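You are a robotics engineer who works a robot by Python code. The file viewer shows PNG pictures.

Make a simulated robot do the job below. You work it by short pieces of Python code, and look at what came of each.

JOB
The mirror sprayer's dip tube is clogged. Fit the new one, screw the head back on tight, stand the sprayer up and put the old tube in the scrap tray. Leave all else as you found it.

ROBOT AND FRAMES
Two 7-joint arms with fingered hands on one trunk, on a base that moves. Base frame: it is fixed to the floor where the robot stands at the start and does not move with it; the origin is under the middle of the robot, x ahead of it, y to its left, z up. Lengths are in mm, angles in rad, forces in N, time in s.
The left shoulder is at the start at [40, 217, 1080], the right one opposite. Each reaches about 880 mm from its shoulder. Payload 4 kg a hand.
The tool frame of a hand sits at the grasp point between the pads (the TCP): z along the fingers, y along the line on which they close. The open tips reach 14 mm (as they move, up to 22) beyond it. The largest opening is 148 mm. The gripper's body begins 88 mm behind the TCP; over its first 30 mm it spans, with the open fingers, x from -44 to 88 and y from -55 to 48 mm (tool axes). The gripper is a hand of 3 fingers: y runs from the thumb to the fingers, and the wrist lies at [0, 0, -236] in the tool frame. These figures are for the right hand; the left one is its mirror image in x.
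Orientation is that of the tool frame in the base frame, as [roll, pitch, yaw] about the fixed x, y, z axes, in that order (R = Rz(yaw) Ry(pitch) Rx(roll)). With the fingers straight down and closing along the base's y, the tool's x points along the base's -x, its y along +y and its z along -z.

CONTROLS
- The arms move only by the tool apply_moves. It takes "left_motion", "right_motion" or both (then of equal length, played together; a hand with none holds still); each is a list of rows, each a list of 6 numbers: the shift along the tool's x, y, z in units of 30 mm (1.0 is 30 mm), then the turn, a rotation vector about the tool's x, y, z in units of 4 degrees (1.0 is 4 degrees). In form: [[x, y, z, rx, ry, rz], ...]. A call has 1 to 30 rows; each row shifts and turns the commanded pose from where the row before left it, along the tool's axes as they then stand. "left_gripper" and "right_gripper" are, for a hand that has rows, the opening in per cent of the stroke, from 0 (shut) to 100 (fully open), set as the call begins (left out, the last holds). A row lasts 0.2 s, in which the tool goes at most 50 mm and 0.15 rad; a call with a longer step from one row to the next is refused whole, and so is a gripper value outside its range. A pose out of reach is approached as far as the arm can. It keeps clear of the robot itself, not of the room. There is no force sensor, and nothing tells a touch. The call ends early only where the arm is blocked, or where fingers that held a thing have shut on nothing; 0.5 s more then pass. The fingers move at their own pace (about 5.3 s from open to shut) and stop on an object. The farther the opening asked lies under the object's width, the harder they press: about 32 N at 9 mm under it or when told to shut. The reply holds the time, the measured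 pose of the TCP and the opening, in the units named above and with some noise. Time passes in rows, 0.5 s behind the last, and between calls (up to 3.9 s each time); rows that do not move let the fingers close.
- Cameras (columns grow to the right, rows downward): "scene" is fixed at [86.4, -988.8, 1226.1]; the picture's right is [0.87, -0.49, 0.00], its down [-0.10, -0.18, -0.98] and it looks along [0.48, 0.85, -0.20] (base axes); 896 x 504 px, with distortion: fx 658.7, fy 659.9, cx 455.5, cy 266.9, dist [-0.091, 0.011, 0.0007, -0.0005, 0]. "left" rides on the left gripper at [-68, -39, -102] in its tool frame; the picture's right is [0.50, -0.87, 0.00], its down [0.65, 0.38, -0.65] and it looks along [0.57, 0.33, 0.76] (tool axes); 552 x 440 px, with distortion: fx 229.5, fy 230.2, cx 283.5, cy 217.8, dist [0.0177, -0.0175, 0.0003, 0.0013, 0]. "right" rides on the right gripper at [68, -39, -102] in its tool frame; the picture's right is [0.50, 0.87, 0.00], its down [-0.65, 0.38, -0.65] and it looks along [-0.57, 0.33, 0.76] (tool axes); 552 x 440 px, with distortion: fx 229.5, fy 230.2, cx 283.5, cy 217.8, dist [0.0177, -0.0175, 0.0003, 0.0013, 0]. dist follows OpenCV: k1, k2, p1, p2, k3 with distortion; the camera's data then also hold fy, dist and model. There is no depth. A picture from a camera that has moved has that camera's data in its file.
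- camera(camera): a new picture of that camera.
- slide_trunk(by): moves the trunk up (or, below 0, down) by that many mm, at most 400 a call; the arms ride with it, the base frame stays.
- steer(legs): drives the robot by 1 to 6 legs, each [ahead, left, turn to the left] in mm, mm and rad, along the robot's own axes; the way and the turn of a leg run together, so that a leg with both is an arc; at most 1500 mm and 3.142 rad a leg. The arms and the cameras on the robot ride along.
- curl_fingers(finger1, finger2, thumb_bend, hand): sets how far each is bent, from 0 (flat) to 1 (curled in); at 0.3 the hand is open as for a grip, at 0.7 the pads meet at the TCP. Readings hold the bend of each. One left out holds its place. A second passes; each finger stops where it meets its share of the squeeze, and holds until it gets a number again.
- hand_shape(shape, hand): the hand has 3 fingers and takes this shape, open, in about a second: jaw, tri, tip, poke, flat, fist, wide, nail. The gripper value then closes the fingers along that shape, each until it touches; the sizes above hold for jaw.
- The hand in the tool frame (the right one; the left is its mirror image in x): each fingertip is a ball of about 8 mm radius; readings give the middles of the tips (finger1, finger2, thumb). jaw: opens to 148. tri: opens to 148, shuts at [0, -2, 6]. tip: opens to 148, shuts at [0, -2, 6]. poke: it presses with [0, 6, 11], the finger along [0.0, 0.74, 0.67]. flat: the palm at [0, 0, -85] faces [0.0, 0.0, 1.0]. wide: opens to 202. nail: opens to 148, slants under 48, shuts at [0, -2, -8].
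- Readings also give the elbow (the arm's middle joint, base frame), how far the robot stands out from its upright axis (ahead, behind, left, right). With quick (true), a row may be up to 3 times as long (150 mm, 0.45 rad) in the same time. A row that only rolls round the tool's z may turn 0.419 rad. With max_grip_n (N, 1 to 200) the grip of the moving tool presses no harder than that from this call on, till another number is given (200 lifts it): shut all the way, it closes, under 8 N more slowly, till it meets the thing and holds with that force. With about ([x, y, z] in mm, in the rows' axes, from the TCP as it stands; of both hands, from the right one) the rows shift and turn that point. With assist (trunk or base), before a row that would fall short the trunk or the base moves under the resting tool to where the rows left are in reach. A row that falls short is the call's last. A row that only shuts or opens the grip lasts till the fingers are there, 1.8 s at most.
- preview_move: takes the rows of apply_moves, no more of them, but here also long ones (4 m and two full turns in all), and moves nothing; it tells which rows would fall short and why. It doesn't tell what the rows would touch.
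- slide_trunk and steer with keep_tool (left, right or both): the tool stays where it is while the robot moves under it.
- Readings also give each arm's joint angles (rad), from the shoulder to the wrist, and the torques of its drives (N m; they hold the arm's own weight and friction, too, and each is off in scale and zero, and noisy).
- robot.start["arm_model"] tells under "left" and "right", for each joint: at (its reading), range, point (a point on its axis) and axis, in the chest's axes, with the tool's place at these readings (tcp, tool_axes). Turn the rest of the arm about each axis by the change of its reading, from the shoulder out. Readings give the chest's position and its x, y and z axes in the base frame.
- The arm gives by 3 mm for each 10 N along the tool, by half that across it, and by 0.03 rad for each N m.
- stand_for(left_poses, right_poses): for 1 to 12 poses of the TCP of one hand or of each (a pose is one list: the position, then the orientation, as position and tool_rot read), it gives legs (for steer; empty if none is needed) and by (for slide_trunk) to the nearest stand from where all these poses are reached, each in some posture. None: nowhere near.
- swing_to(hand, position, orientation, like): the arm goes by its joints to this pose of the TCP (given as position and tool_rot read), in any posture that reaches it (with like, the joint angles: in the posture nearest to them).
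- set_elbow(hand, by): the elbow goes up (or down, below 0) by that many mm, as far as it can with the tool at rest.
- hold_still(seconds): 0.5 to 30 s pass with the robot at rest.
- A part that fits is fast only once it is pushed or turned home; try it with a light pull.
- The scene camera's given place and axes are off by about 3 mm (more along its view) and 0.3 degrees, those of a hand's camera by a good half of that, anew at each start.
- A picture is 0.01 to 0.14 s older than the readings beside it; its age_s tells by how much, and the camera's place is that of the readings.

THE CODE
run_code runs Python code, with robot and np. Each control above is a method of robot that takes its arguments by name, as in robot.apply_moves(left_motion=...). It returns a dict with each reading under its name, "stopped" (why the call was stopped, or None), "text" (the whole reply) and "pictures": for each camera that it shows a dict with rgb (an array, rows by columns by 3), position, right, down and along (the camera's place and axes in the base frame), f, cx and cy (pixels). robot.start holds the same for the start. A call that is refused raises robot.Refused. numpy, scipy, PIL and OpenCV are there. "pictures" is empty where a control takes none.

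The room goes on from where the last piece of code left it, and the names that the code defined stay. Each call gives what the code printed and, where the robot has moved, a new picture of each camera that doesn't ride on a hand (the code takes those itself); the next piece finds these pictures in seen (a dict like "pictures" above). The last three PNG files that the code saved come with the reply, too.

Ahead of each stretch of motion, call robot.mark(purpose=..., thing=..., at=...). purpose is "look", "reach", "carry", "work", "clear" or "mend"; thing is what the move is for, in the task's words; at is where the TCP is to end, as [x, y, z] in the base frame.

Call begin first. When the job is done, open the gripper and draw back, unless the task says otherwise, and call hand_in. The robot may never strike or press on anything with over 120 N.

Request:
begin()

```text
The code runs in /workdir/runs/start0.
clock: 0.0
left_position: [512.7, 331.0, 1080.2]
left_tool_rot: [3.141, 0.002, -3.142]
left_finger_gap: 147.8
left_shape: jaw
left_bend: [0.3, 0.3, 0.3]
left_fingertips: [[-70.7, 40.6, 5.6], [71.2, 41.0, 6.3], [0.3, -82.3, 5.5]]
left_joint angles: [2.241, 0.777, -1.922, 1.386, -1.941, 2.239, -1.799]
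left_joint torques: [10.39, -4.24, 6.83, -2.22, 0.04, 0.06, -0.02]
left_elbow: [266.7, 455.8, 1245.1]
right_position: [378.6, -55.6, 1147.7]
right_tool_rot: [-3.141, -0.002, -3.141]
right_finger_gap: 147.7
right_shape: jaw
right_bend: [0.3, 0.3, 0.3]
right_fingertips: [[70.6, 40.7, 5.5], [-71.5, 41.0, 5.9], [-0.1, -82.0, 6.2]]
right_joint angles: [2.176, 0.349, -1.372, 1.677, -1.834, 2.384, 2.157]
right_joint torques: [14.34, -0.41, 5.81, -1.5, 0.14, -0.22, -0.07]
right_elbow: [329.2, -311.6, 1282.8]
trunk travel left (down, up): [-249.0, 256.0]
robot x, y, heading: [0.5, -2.3, 0.006]
stands out: [607.0, 276.0, 529.0, 379.0]
chest position: [5.8, 1.1, 1079.6]
chest axes: [[1.0, 0.0, -0.0043], [0.0, 1.0, -0.001], [0.0043, 0.001, 1.0]]
at 0 s; pictures: scene
```

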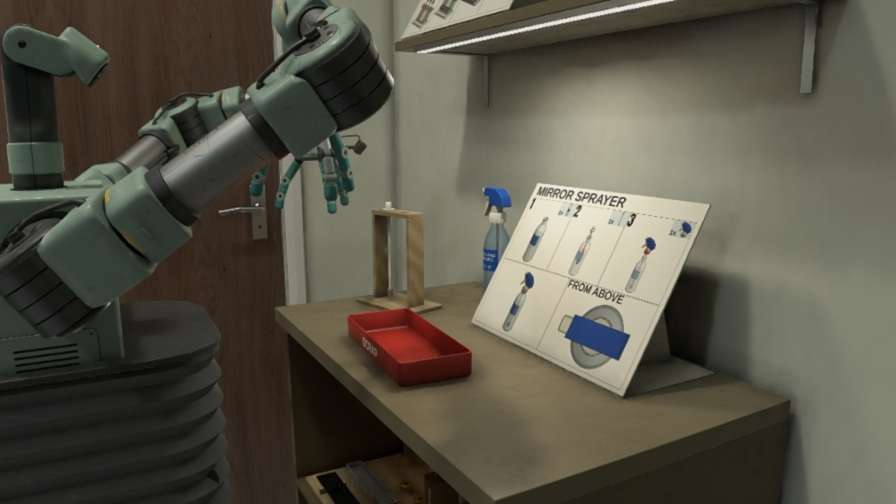

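```python
from PIL import Image
import cv2
print(robot.start.keys())
print(robot.start['arm_model'])
P={}
for c in ['scene','left','right']:
    r=robot.camera(camera=c)
    p=r['pictures'][c]; P[c]=p
    print({k:v for k,v in p.items() if k!='rgb'})
    im=Image.fromarray(p['rgb']); im=im.resize((im.width*2,im.height*2),Image.LANCZOS); im.save(c+'.png')
print(r['text'])
```

```text
dict_keys(['stopped', 'text', 'clock', 'left_position', 'left_tool_rot', 'left_finger_gap', 'left_shape', 'left_bend', 'left_fingertips', 'left_joint angles', 'left_joint torques', 'left_elbow', 'right_position', 'right_tool_rot', 'right_finger_gap', 'right_shape', 'right_bend', 'right_fingertips', 'right_joint angles', 'right_joint torques', 'right_elbow', 'trunk travel left (down, up)', 'robot x, y, heading', 'stands out', 'chest position', 'chest axes', 'pictures', 'arm_model'])
{'left': {'at': [2.24048, 0.77615, -1.92213, 1.38544, -1.94116, 2.23978, -1.79943], 'range': [[-1.15192, 2.96706], [-0.40143, 2.56563], [-2.56563, 2.56563], [0.03491, 2.51327], [-2.86234, 2.86234], [-2.86234, 2.86234], [-3.00197, 3.00197]], 'point': [[35.3, 145.3, 1.1], [35.3, 215.5, 1.2], [96.4, 292.2, 50.1], [260.9, 451.0, 168.4], [346.1, 428.3, 200.4], [500.8, 328.2, 242.1], [501.3, 328.3, 187.1]], 'axis': [[0.0, -1.0, -0.001], [-0.6241, -0.0008, 0.7813], [-0.5576, -0.7, -0.4461], [0.3976, 0.2465, -0.8838], [-0.8189, 0.5298, -0.2207], [-0.2002, 0.8428, 0.4996], [-0.0079, -0.0012, 1.0]], 'slides': [False, False, False, False, False, False, False], 'tcp': [502.7, 328.5, 6.4], 'tool_axes': [[-1.0, 0.0, -0.0079], [0.0, 1.0, 0.0012], [0.0079, 0.0012, -1.0]]}, 'right': {'at': [2.1766, 0.34994, -1.37218, 1.67674, -1.83399, 2.38377, 2.15705], 'range': [[-1.15192, 2.96706], [-0.40143, 2.56563], [-2.56563, 2.56563], [0.03491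, 2.51327], [-2.86234, 2.86234], [-2.86234, 2.86234], [-3.00197, 3.00197]], 'point': [[35.3, -147.5, 0.8], [35.3, -217.7, 0.8], [119.7, -255.3, 59.7], [321.4, -315.4, 207.9], [352.1, -238.1, 251.4], [367.2, -58.3, 307.4], [367.6, -58.3, 252.4]], 'axis': [[0.0, -1.0, -0.001], [0.5729, 0.0008, -0.8196], [0.77, -0.3433, 0.5379], [-0.6171, -0.1861, 0.7646], [0.08, 0.9518, 0.2962], [-0.4754, 0.722, -0.5027], [0.0073, 0.0013, -1.0]], 'slides': [False, False, False, False, False, False, False], 'tcp': [368.9, -58.0, 71.7], 'tool_axes': [[-1.0, -0.0001, -0.0073], [-0.0001, 1.0, 0.0013], [0.0073, 0.0013, -1.0]]}}
{'position': array([  86.4, -988.8, 1226.1]), 'right': array([ 0.869 , -0.4947,  0.    ]), 'down': array([-0.1011, -0.1776, -0.9789]), 'along': array([ 0.4843,  0.8507, -0.2044]), 'f': 658.7, 'cx': 455.5, 'cy': 266.9, 'fy': 659.9, 'dist': array([-0.091 ,  0.011 ,  0.0007, -0.0005,  0.    ]), 'model': 'radial', 'age_s': 0.069}
{'position': array([ 579.9,  292.7, 1181.3]), 'right': array([-0.499 , -0.8666,  0.0011]), 'down': array([-0.6551,  0.3781,  0.6541]), 'along': array([-0.5673,  0.3257, -0.7564]), 'f': 229.5, 'cx': 283.5, 'cy': 217.8, 'fy': 230.2, 'dist': array([ 0.0177, -0.0175,  0.0003,  0.0013,  0.    ]), 'model': 'radial', 'age_s': 0.013}
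{'position': array([ 312.2,  -93.6, 1249.7]), 'right': array([-5.015e-01,  8.652e-01,  7.000e-04]), 'down': array([0.6559, 0.3797, 0.6523]), 'along': array([ 0.5642,  0.3276, -0.758 ]), 'f': 229.5, 'cx': 283.5, 'cy': 217.8, 'fy': 230.2, 'dist': array([ 0.0177, -0.0175,  0.0003,  0.0013,  0.    ]), 'model': 'radial', 'age_s': 0.038}
taken
at 0 s; pictures: scene.png, left.png, right.png
```

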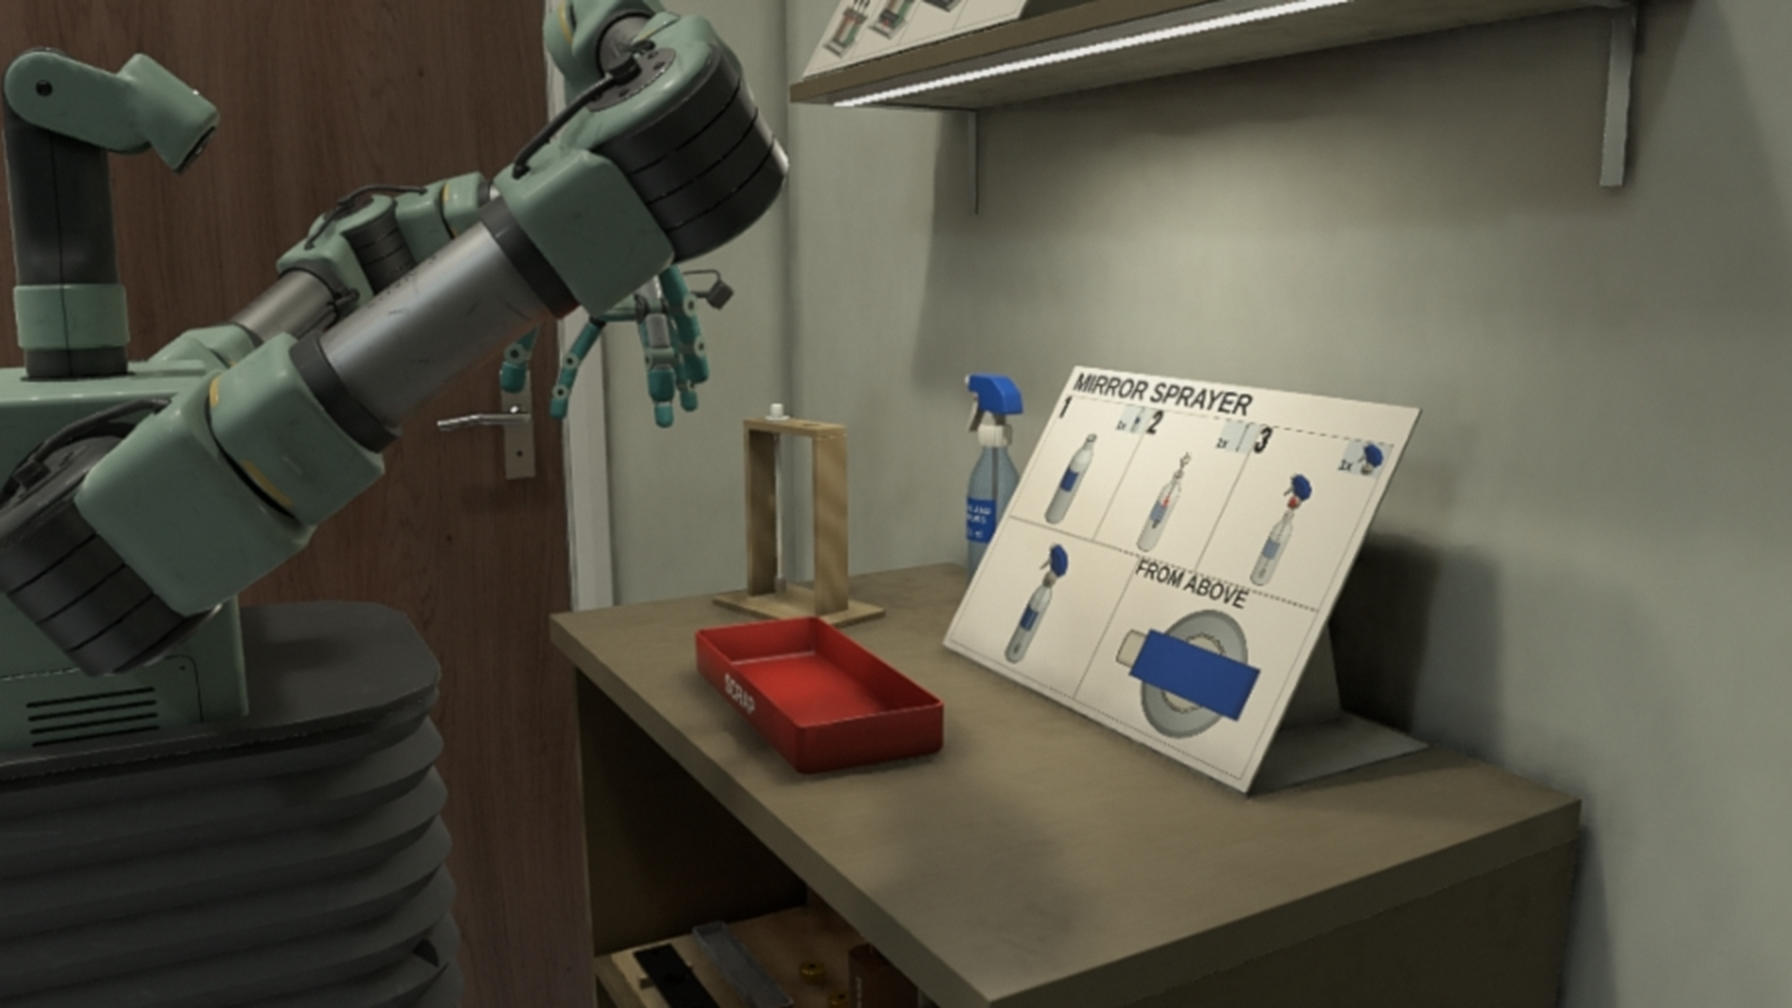

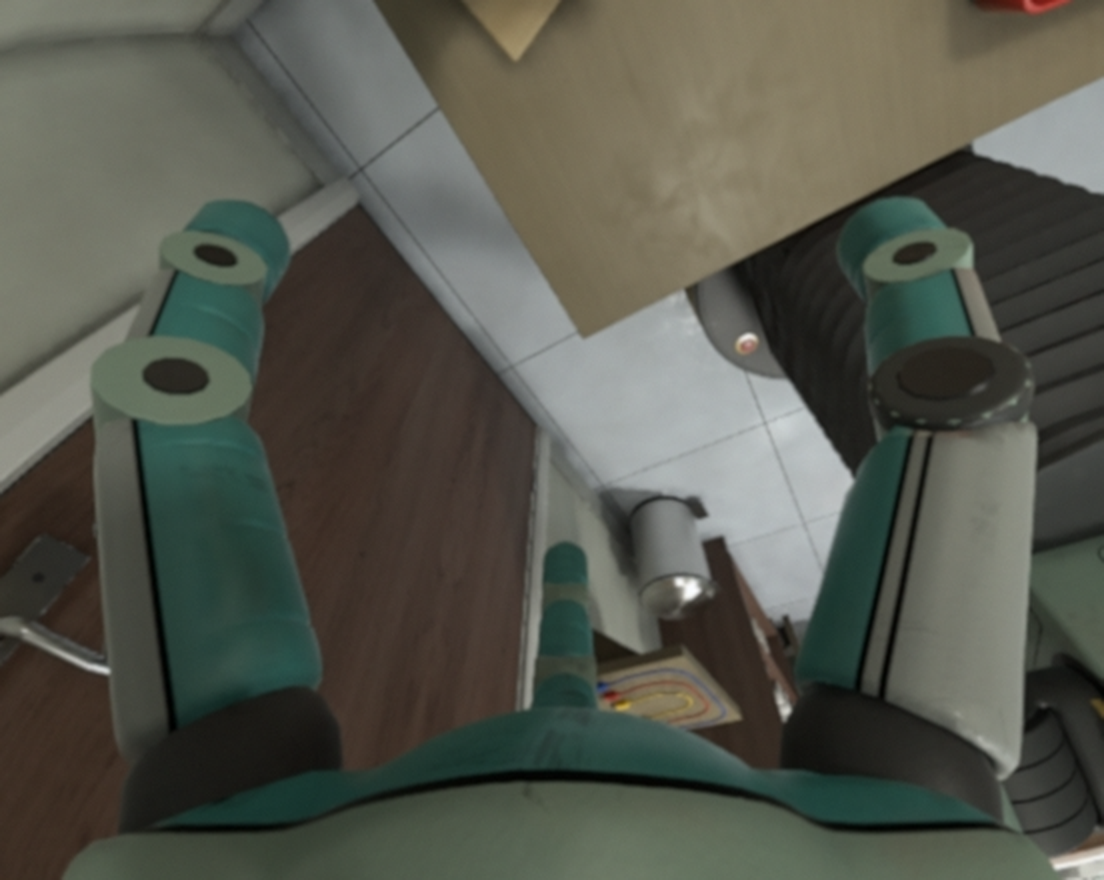

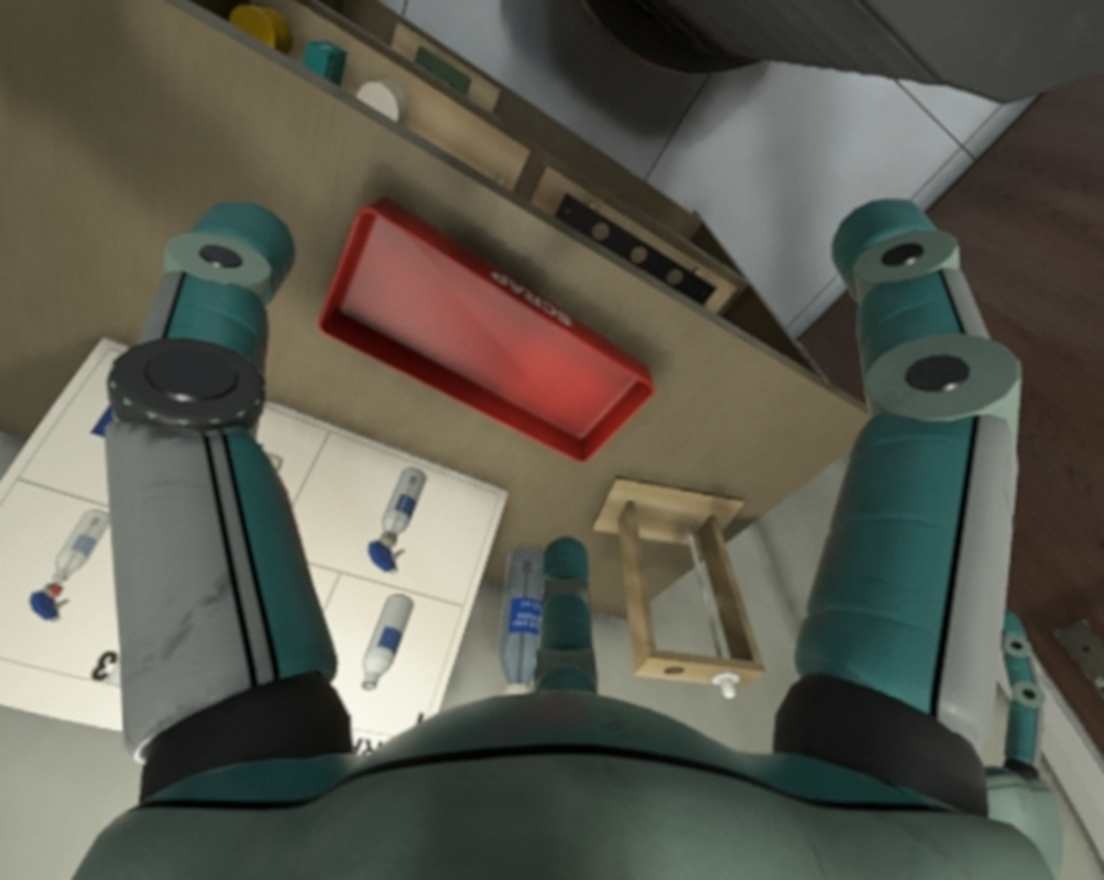

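```python
def avgpic(c,n=6):
    ims=[]
    for i in range(n):
        p=robot.camera(camera=c)['pictures'][c]; ims.append(p['rgb'].astype(float))
    p=dict(p); p['rgb']=np.clip(np.mean(ims,0),0,255).astype(np.uint8); return p
def crop(p,box,s,name,grid=None):
    im=Image.fromarray(p['rgb']).crop(box); im=im.resize((int(im.width*s),int(im.height*s)),Image.BICUBIC)
    if grid:
        from PIL import ImageDraw
        d=ImageDraw.Draw(im)
        for x in range((box[0]//grid+1)*grid,box[2],grid):
            X=(x+0.5-box[0])*s; d.line([X,0,X,8],fill=(255,255,0)); d.text((X+2,8),str(x),fill=(255,255,0))
        for y in range((box[1]//grid+1)*grid,box[3],grid):
            Y=(y+0.5-box[1])*s; d.line([0,Y,8,Y],fill=(255,255,0)); d.text((10,Y-4),str(y),fill=(255,255,0))
    im.save(name); return im
S0=avgpic('scene',10); R0=avgpic('right',10); L0=avgpic('left',4)
crop(S0,(465,170,725,400),5,'a.png',20)
crop(S0,(345,175,535,325),7,'b.png',10)
crop(R0,(230,220,400,370),7,'c.png',10)
print(robot.camera(camera='scene')['text'])
```

```text
taken
at 0 s; pictures: a.png, b.png, c.png
```

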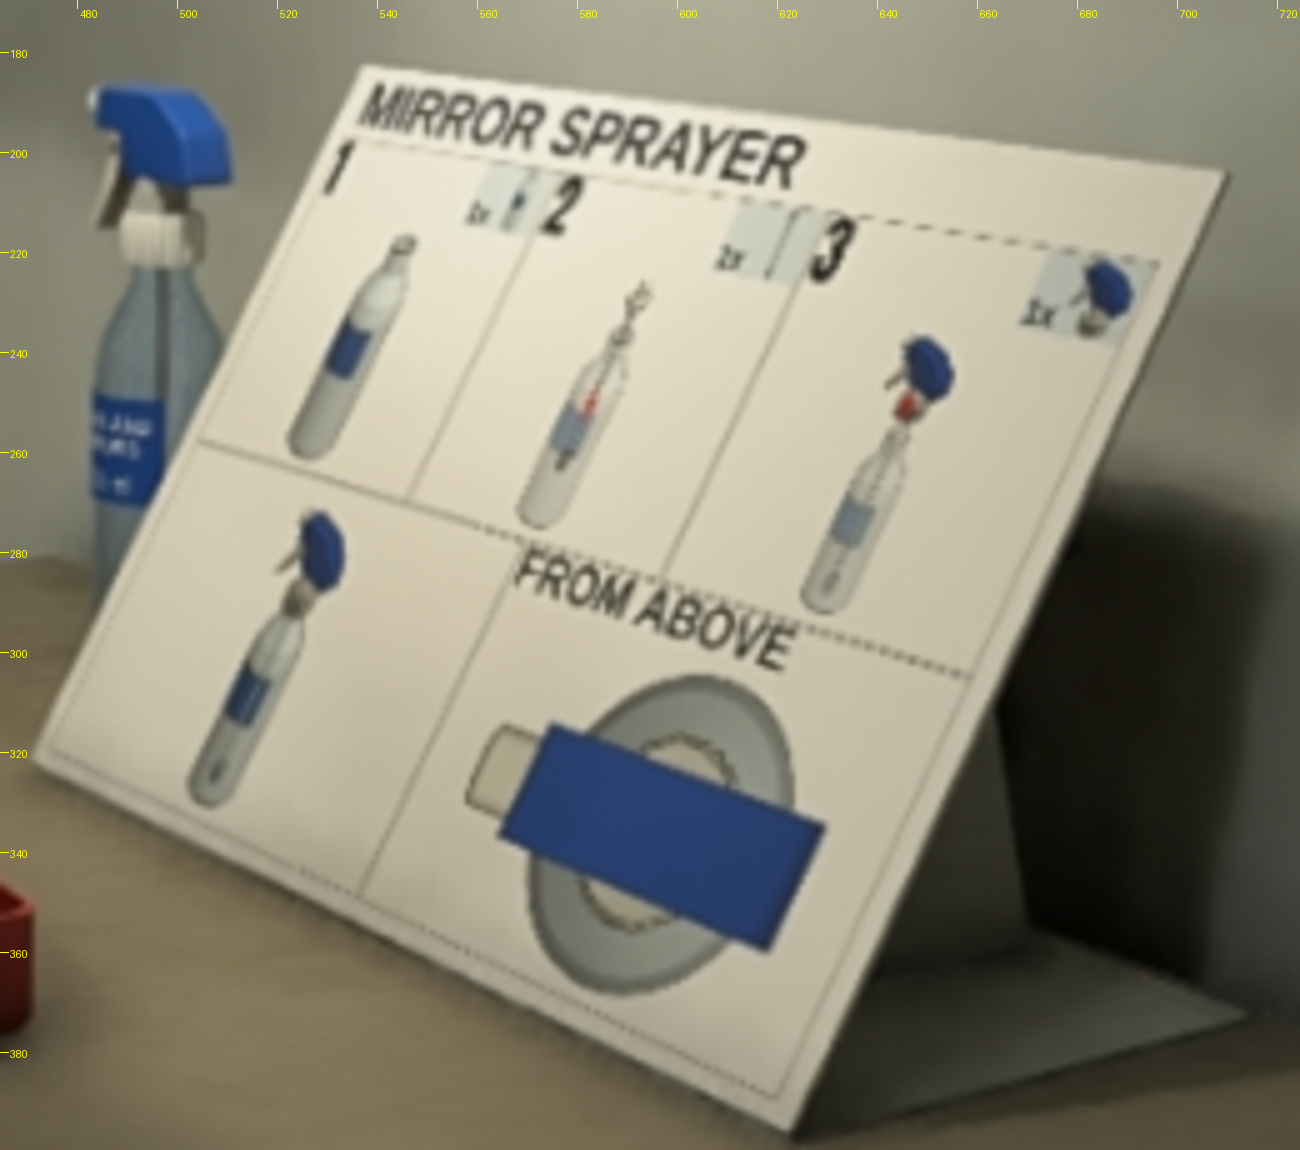

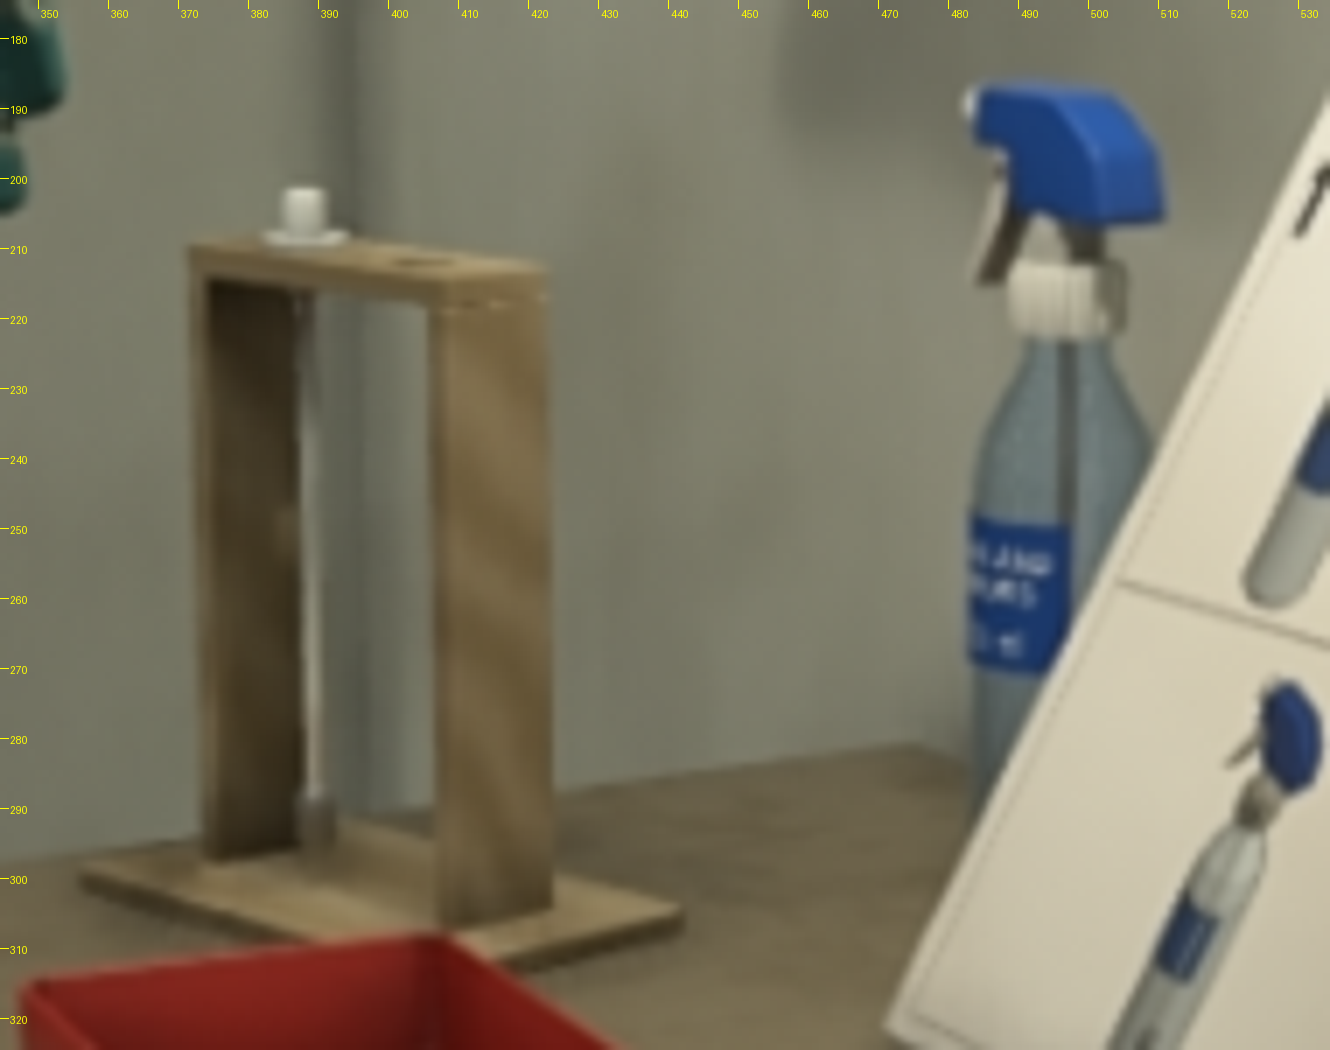

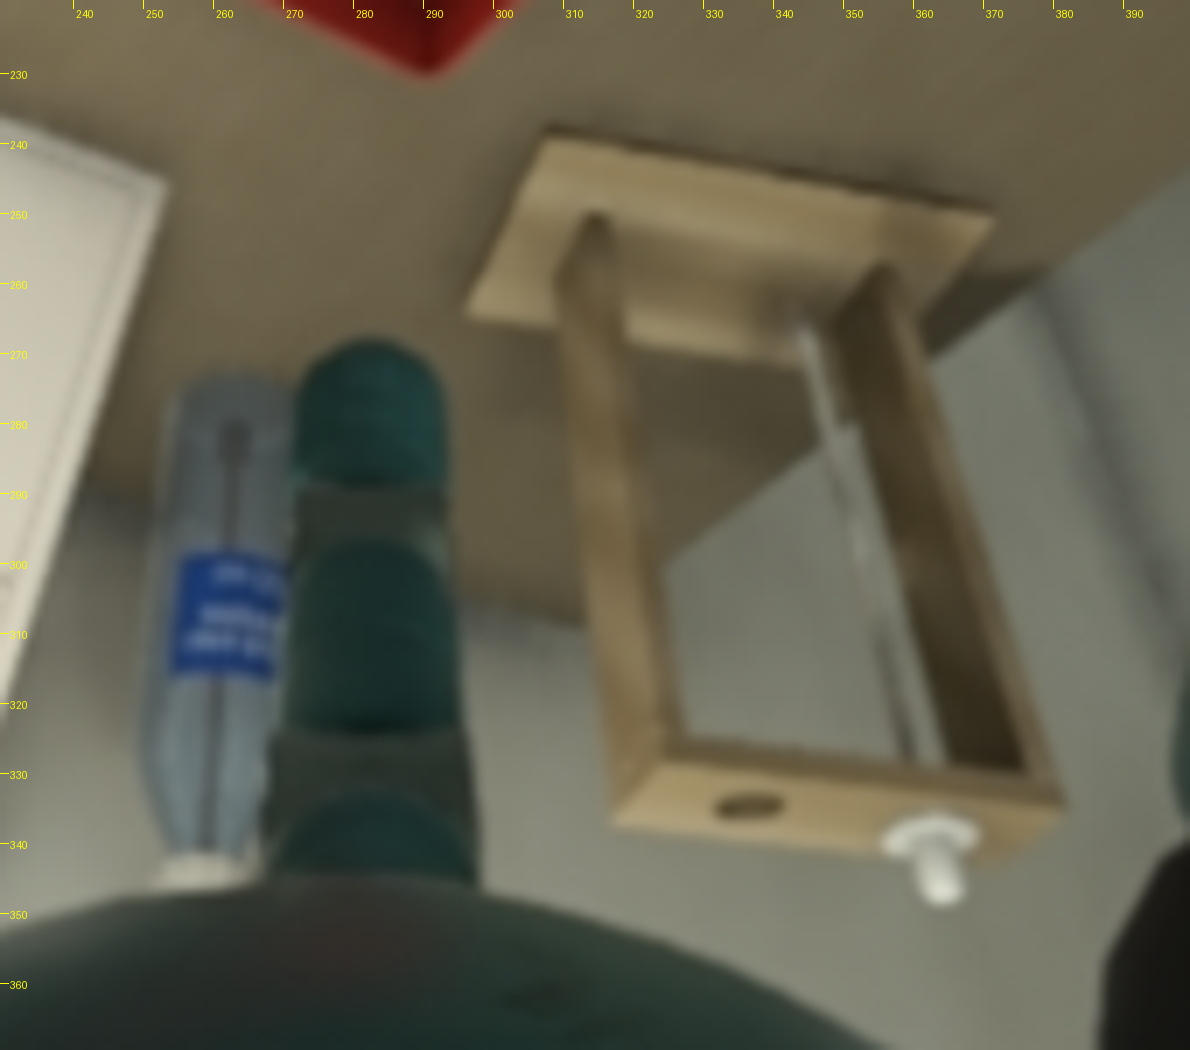

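```python
from scipy.spatial.transform import Rotation as Rot
np.set_printoptions(precision=3,suppress=True,linewidth=160)
def K(p): return np.array([[p['f'],0,p['cx']],[0,p.get('fy',p['f']),p['cy']],[0,0,1.]])
def Rc(p):
    M=np.array([p['right'],p['down'],p['along']],float).T
    u,s,vt=np.linalg.svd(M); return u@vt
def ray(p,uv):
    n=cv2.undistortPointsIter(np.array([[uv]],float),K(p),np.array(p['dist'],float),None,None,(3,50,1e-9))[0,0]
    d=Rc(p)@np.array([n[0],n[1],1.]); return np.array(p['position'],float),d/np.linalg.norm(d)
def proj(p,X):
    X=np.atleast_2d(np.array(X,float)); Y=(X-p['position'])@Rc(p)
    return cv2.projectPoints(Y,np.zeros(3),np.zeros(3),K(p),np.array(p['dist'],float))[0][:,0]
def tri(*obs):
    A=np.zeros((3,3));b=np.zeros(3);rs=[ray(p,uv) for p,uv in obs]
    for o,d in rs:
        M=np.eye(3)-np.outer(d,d);A+=M;b+=M@o
    X=np.linalg.solve(A,b)
    return X,[round(float(np.linalg.norm(np.cross(X-o,d))),1) for o,d in rs]
def onz(p,uv,z):
    o,d=ray(p,uv); return o+d*(z-o[2])/d[2]
def cp(box,s,xy): return (box[0]+xy[0]/s-0.5,box[1]+xy[1]/s-0.5)
sb=lambda x,y:cp((345,175),7,(x,y)); rc=lambda x,y:cp((230,220),7,(x,y)); h=lambda x,y:cp((0,0),2,(x,y))
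sa=lambda x,y:cp((465,170),5,(x,y))
for n,a,b in [('spigot top',sb(304,189),rc(941,889)),('flange',sb(305,236),rc(930,836)),('hole',sb(425,262),rc(749,806)),
 ('base far-front',sb(78,873),rc(995,214)),('base near-back',sb(684,908),rc(466,315)),('board BL',sb(884,1025),rc(169,182)),
 ('top far front',sb(188,246),rc(1066,806)),('top near front',sb(448,281),rc(660,762)),('top near back',sb(549,266),rc(611,823)),
 ('collar bot',sb(1066,335),rc(205,865)),
 ('board BR',sa(792,1134),h(105,338)),('tray far back',h(818,617),h(583,461)),('tray far front',h(696,631),h(655,385)),('tray near back',h(943,703),h(319,326)),('tray near front',h(800,729),h(364,207)),('table corner',h(551,615),h(868,412))]:
    print(n,*tri((S0,a),(R0,b)))
print('table corner',*tri((S0,h(551,615)),(L0,h(585,338))))
print('base far front',*tri((S0,sb(78,873)),(L0,h(516,61))))
# rectify board
src=np.array([sa(362,65),sa(1228,171),sa(792,1134),sa(33,764)],np.float32)
und=cv2.undistort(S0['rgb'],K(S0),S0['dist'])
srcu=cv2.undistortPoints(src[:,None],K(S0),S0['dist'],P=K(S0))[:,0]
H=cv2.getPerspectiveTransform(srcu,np.array([[0,0],[1400,0],[1400,1000],[0,1000]],np.float32))
Image.fromarray(cv2.warpPerspective(und,H,(1400,1000),flags=cv2.INTER_CUBIC)).save('a.png')
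im=crop(R0,(0,160,270,390),5,'b.png'); im.rotate(180).save('b.png')
```

```text
spigot top [ 641.258  271.909 1078.383] [1.0, 1.0]
flange [ 642.061  273.653 1064.167] [0.9, 0.9]
hole [ 658.305  224.206 1060.673] [0.8, 0.8]
base far-front [579.381 314.957 867.073] [0.8, 0.8]
base near-back [720.585 181.742 868.508] [0.3, 0.3]
board BL [713.074  53.643 865.988] [0.7, 0.7]
top far front [ 615.032  299.502 1060.282] [0.8, 0.8]
top near front [ 648.242  186.944 1060.354] [0.2, 0.2]
top near back [ 685.439  197.415 1060.888] [0.6, 0.6]
collar bot [ 825.063  137.924 1037.862] [1.1, 1.1]
board BR [ 710.485 -363.72   864.91 ] [0.3, 0.3]
tray far back [597.263  89.113 898.357] [1.7, 1.7]
tray far front [479.442  94.935 900.56 ] [0.9, 0.9]
tray near back [ 571.831 -182.355  900.536] [0.5, 0.5]
tray near front [ 460.114 -172.711  898.205] [1.5, 1.5]
table corner [407.997 321.898 871.269] [1.5, 1.5]
table corner [418.618 369.684 858.11 ] [0.6, 0.6]
base far front [584.153 321.816 865.266] [1.3, 1.3]
at 0 s; pictures: a.png, b.png
```

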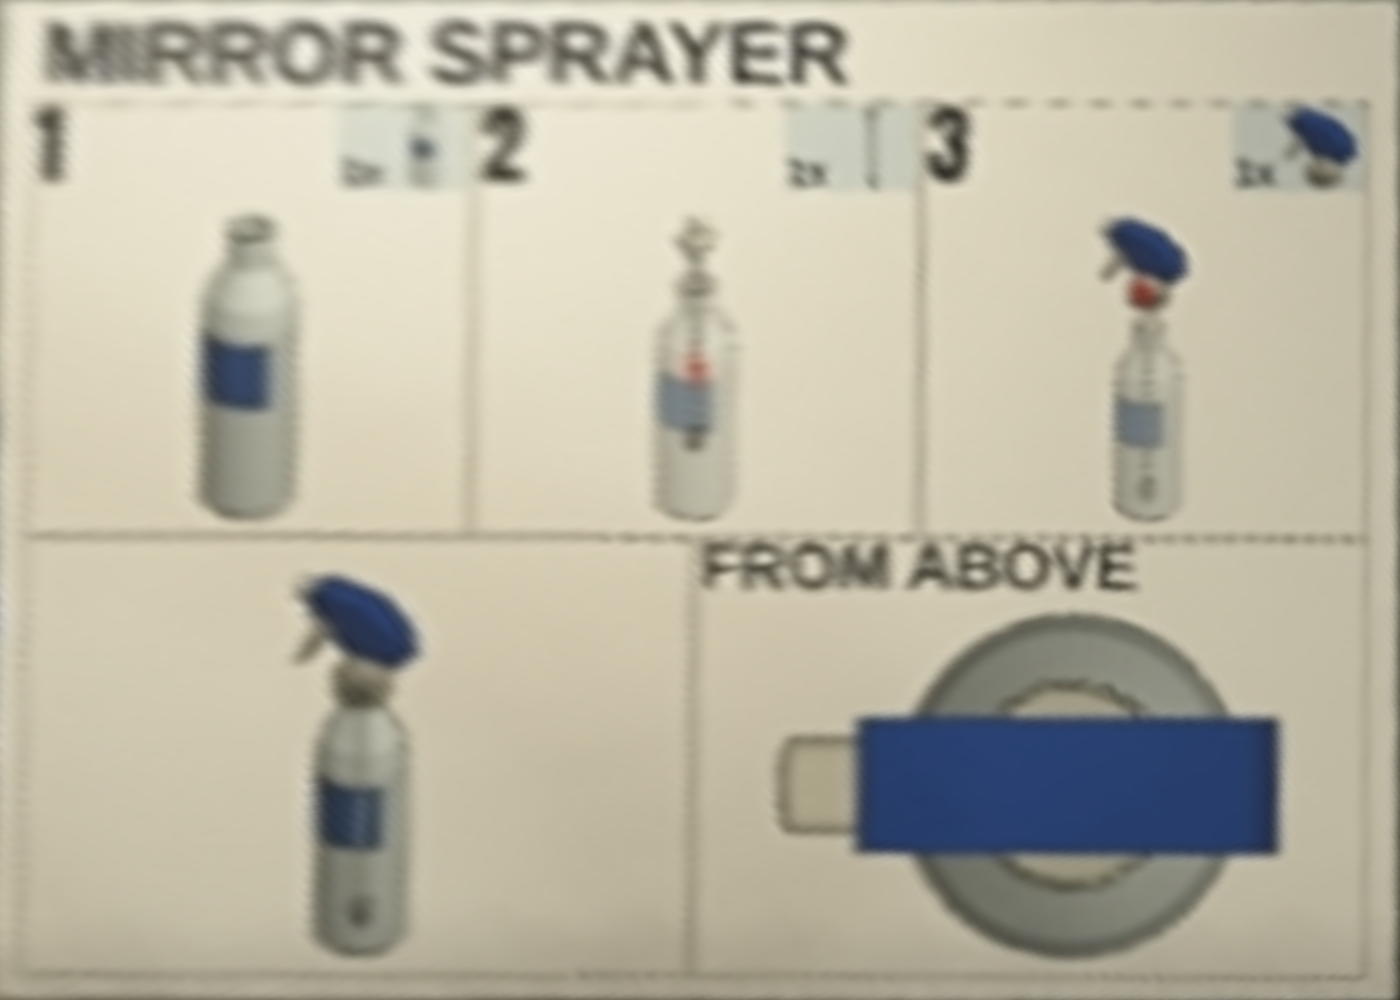

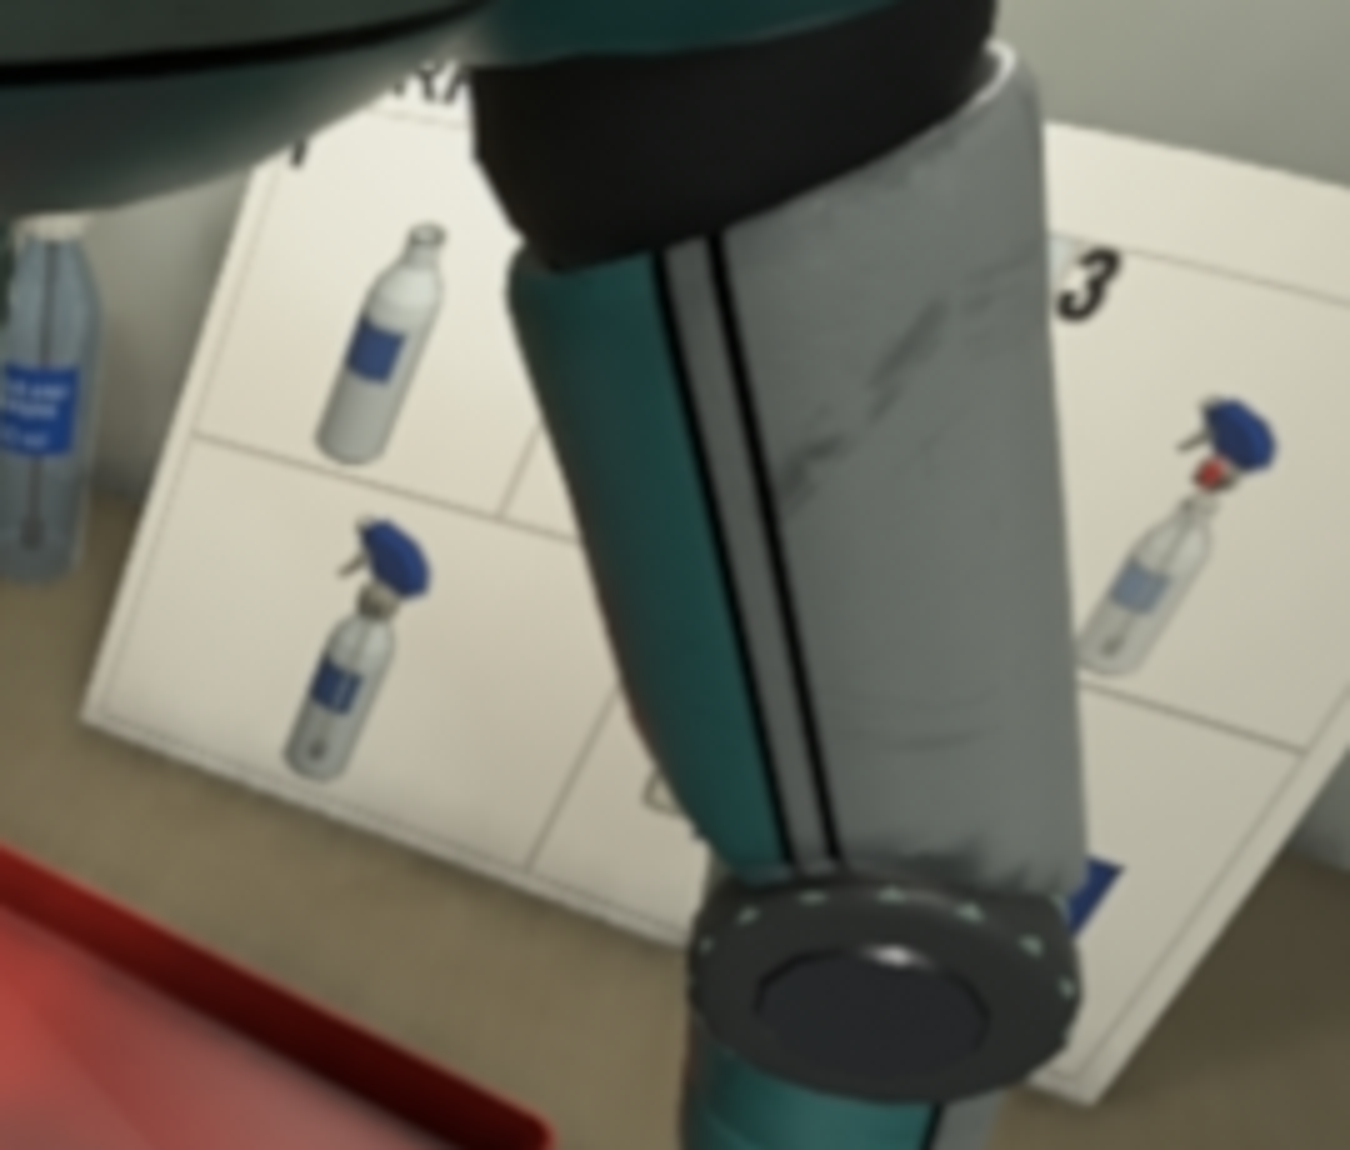

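```python
def onx(p,uv,x):
    o,d=ray(p,uv); return o+d*(x-o[0])/d[0]
def ony(p,uv,y):
    o,d=ray(p,uv); return o+d*(y-o[1])/d[1]
def onv(p,uv,c):
    # on the vertical plane through c facing the camera
    o,d=ray(p,uv); n=np.array([c[0]-o[0],c[1]-o[1],0.]); n/=np.linalg.norm(n)
    return o+d*(np.array([c[0],c[1],0])-o)@n/(d@n) if False else o+d*((np.array([c[0],c[1],0])-o)@n/(d@n))
ZT=859
for n,uv in [('far front',h(551,615)),('far back',sb(915,743)),('near back',h(1581,799)),('near front',h(991,1000)),('board foot',sa(1248,1014))]:
    print(n,onz(S0,uv,ZT))
print('board TL',ony(S0,sa(362,65),54),'TR',ony(S0,sa(1228,171),-364))
W=925
for n,uv in [('shelf far back',h(975,108)),('bracket far bottom',h(977,213)),('bracket near bottom',h(1622,186)),('bracket near top',h(1635,5))]:
    print(n,onx(S0,uv,W))
zs=onx(S0,h(975,108),W)[2]
print('shelf front',onz(S0,h(791,101),zs),onz(S0,h(1200,8),zs))
c=(833,152)
for n,xy in [('head top',(1060,85)),('head bot',(1130,224)),('collar top',(1066,262)),('collar L',(1007,300)),('collar R',(1127,300)),('collar bot',(1066,337)),('neckL',(1025,350)),('neckR',(1108,350)),('body L',(970,520)),('label top',(1066,522)),('label bot',(1030,672)),('body L',(972,800))]:
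    print(n,onv(S0,sb(*xy),c))
print('bottle front base',onz(R0,rc(233,372),ZT))
print('old filter',onv(R0,rc(234,422),c),onv(R0,rc(233,460),c))
c=(642,273)
for n,xy in [('spigL',(283,210)),('spigR',(327,210)),('flL',(262,237)),('flR',(349,237)),('filter top',(316,795)),('filter bot',(316,850)),('filL',(297,825)),('filR',(336,825))]:
    print(n,onv(S0,sb(*xy),c))
crop(S0,(470,178,525,235),20,'a.png',5)
crop(S0,(380,0,700,120),4,'b.png',20)
```

```text
far front [417.584 367.69  859.   ]
far back [916.417 370.38  859.   ]
near back [ 916.64  -486.037  859.   ]
near front [ 418.839 -486.274  859.   ]
board foot [ 909.967 -357.891  859.   ]
board TL [ 863.24    54.    1124.976] TR [ 860.933 -364.    1124.957]
shelf far back [ 925.    337.69 1399.33]
bracket far bottom [ 925.     331.822 1280.455]
bracket near bottom [ 925.    -464.831 1279.788]
bracket near top [ 925.    -464.884 1395.448]
shelf front [ 712.127  378.821 1399.33 ] [ 727.349 -264.791 1399.33 ]
head top [ 832.115  152.579 1110.754]
head bot [ 849.818  140.994 1069.877]
collar top [ 834.094  151.284 1058.419]
collar L [ 819.546  160.805 1046.929]
collar R [ 849.344  141.304 1047.256]
collar bot [ 834.315  151.14  1036.023]
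neckL [ 824.147  157.794 1032.009]
neckR [ 844.8    144.277 1032.249]
body L [810.791 166.535 980.467]
label top [834.881 150.769 980.191]
label bot [826.278 156.399 934.128]
body L [811.915 165.799 894.174]
bottle front base [808.406 126.703 859.   ]
old filter [837.716 142.001 859.941] [837.375 142.723 877.879]
spigL [ 636.505  275.419 1072.814]
spigR [ 648.483  270.145 1072.64 ]
flL [ 630.641  278.002 1064.823]
flR [ 654.35   267.562 1064.466]
filter top [642.258 272.887 893.501]
filter bot [641.927 273.032 876.177]
filL [636.768 275.304 884.207]
filR [647.671 270.503 883.909]
at 0 s; pictures: a.png, b.png
```

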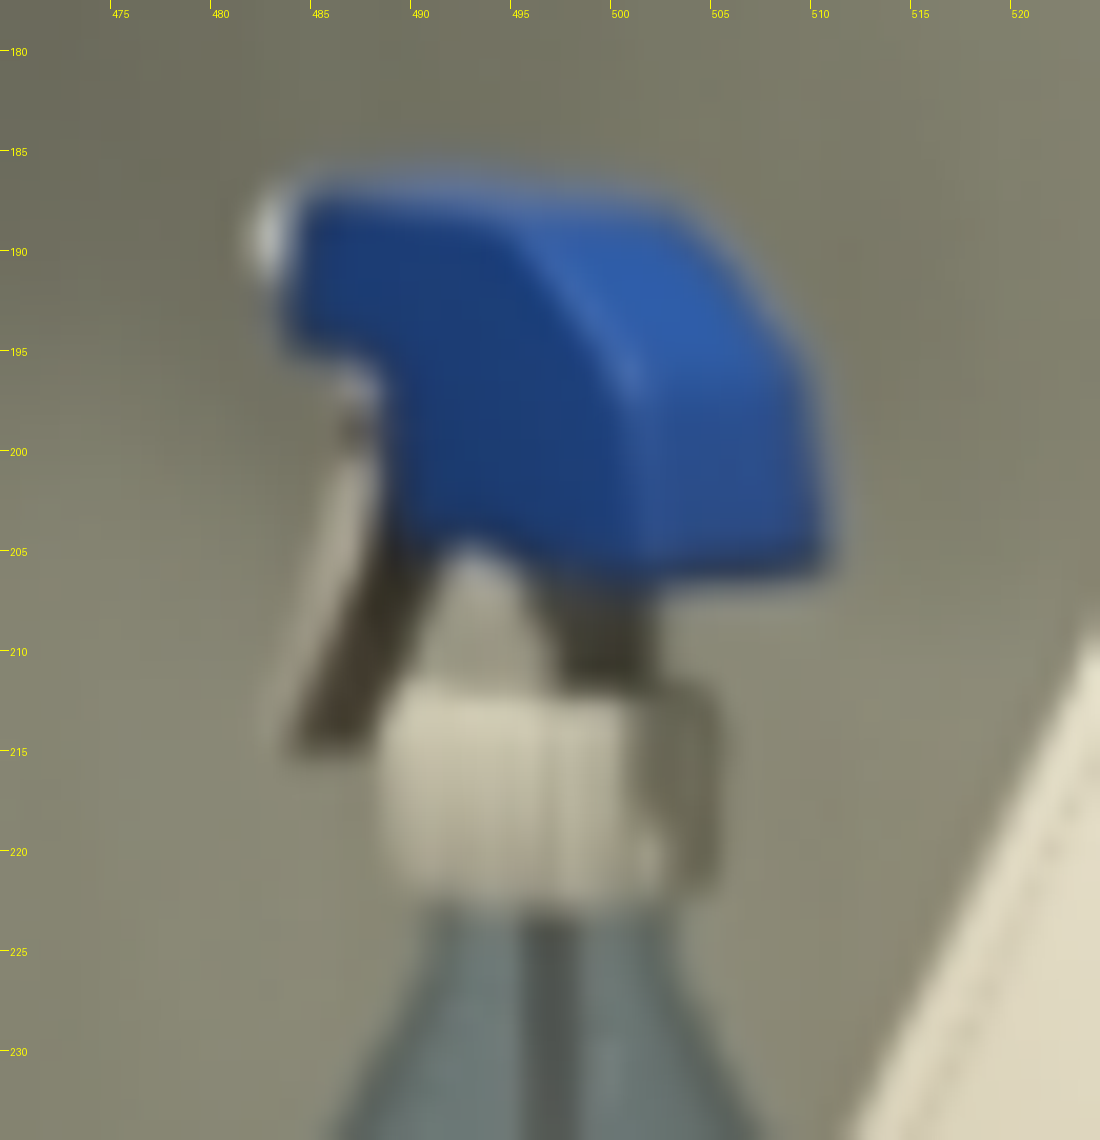

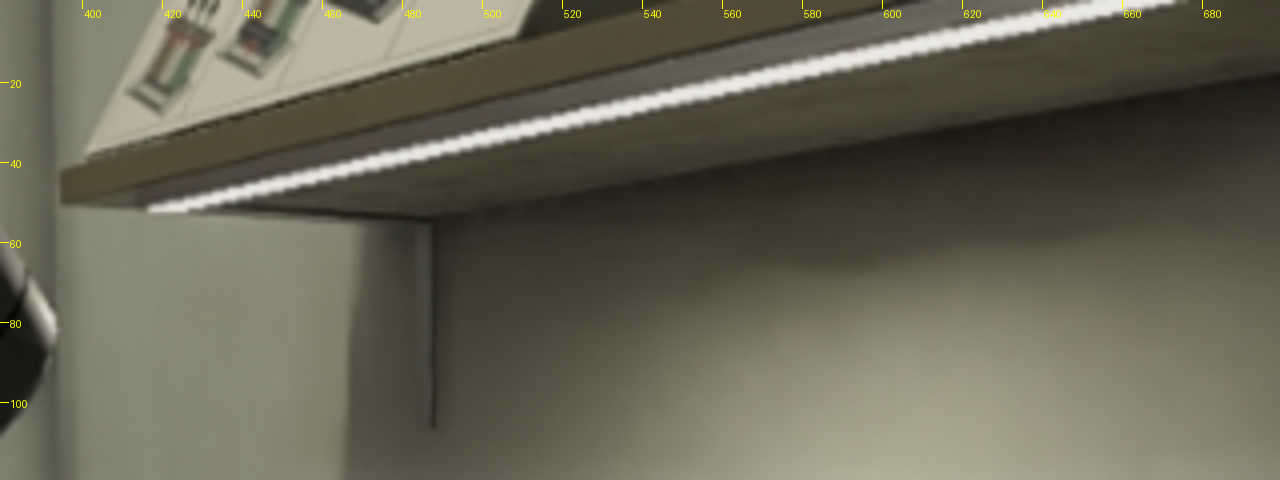

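```python
print('door keyhole',*tri((S0,h(519,453)),(L0,h(38,577))))
print('plate corner',*tri((S0,h(400,610)),(R0,h(1010,100))))
for z in (860,880,900):
    print(z,[onz(S0,h(*q),z) for q in [(438,690),(400,712),(0,765),(400,610),(240,605),(246,714)]],[onz(R0,h(*q),z) for q in [(1010,100),(770,58),(690,15)]])
print('floor wall L',[onz(L0,h(*q),0) for q in [(245,30),(360,200),(540,425)]])
print('base',[onz(R0,h(*q),200) for q in [(600,25),(680,70),(750,65)]],[onz(L0,h(*q),250) for q in [(697,290),(720,350),(770,378)]])
r=robot.preview_move(left_motion=[[0,0,-3,0,0,0],[-4,0,-3,0,0,0]])
print(r)
crop(S0,(230,0,420,230),5,'a.png',10)
crop(S0,(0,150,300,504),3,'b.png',20)
```

```text
door keyhole [507.452 866.722 963.09 ] [0.2, 0.2]
plate corner [223.459 114.107 952.722] [8.8, 8.8]
860 [array([264.001, 163.391, 860.   ]), array([224.883, 118.848, 860.   ]), array([-71.189, 136.445, 860.   ]), array([277.437, 464.492, 860.   ]), array([121.782, 574.269, 860.   ]), array([107.87 , 175.136, 860.   ])] [array([184.   , 185.294, 860.   ]), array([253.896,  25.424, 860.   ]), array([263.828, -33.478, 860.   ])]
880 [array([254.299, 100.447, 880.   ]), array([217.318,  58.337, 880.   ]), array([-62.58 ,  74.973, 880.   ]), array([267.001, 385.099, 880.   ]), array([119.849, 488.879, 880.   ]), array([106.697, 111.551, 880.   ])] [array([190.58 , 170.981, 880.   ]), array([256.888,  19.315, 880.   ]), array([266.311, -36.563, 880.   ])]
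900 [array([244.596,  37.503, 900.   ]), array([209.752,  -2.174, 900.   ]), array([-53.971,  13.501, 900.   ]), array([256.565, 305.706, 900.   ]), array([117.916, 403.488, 900.   ]), array([105.524,  47.965, 900.   ])] [array([197.159, 156.667, 900.   ]), array([259.88 ,  13.207, 900.   ]), array([268.793, -39.649, 900.   ])]
floor wall L [array([907.746, 826.293,   0.   ]), array([573.681, 859.453,   0.   ]), array([-215.32 ,  856.701,    0.   ])]
base [array([268.887, -55.855, 200.   ]), array([248.296, 100.548, 200.   ]), array([180.211, 203.541, 200.   ])] [array([ 97.711, 257.012, 250.   ]), array([-65.598, 259.62 , 250.   ]), array([-200.327,  179.576,  250.   ])]
{'stopped': None, 'text': 'left hand would fall short: row 2 (row 2: joint 3, 6, 7 at its end (1 is at the shoulder); short by 87.0 mm and 0.0 rad; the last pose is in reach with the trunk moved by 200.0 mm; with assist the robot looks for a place from which the rows are in reach)\nleft fingertips at the last pose, as now bent (base frame): [[702.0, 371.0, 1255.0], [560.0, 371.0, 1255.0], [631.0, 248.0, 1255.0]]', 'left hand would fall short': 'row 2 (row 2: joint 3, 6, 7 at its end (1 is at the shoulder); short by 87.0 mm and 0.0 rad; the last pose is in reach with the trunk moved by 200.0 mm; with assist the robot looks for a place from which the rows are in reach)', 'left fingertips at the last pose, as now bent (base frame)': [[702.0, 371.0, 1255.0], [560.0, 371.0, 1255.0], [631.0, 248.0, 1255.0]], 'pictures': {}}
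at 0 s; pictures: scene, a.png, b.png
```

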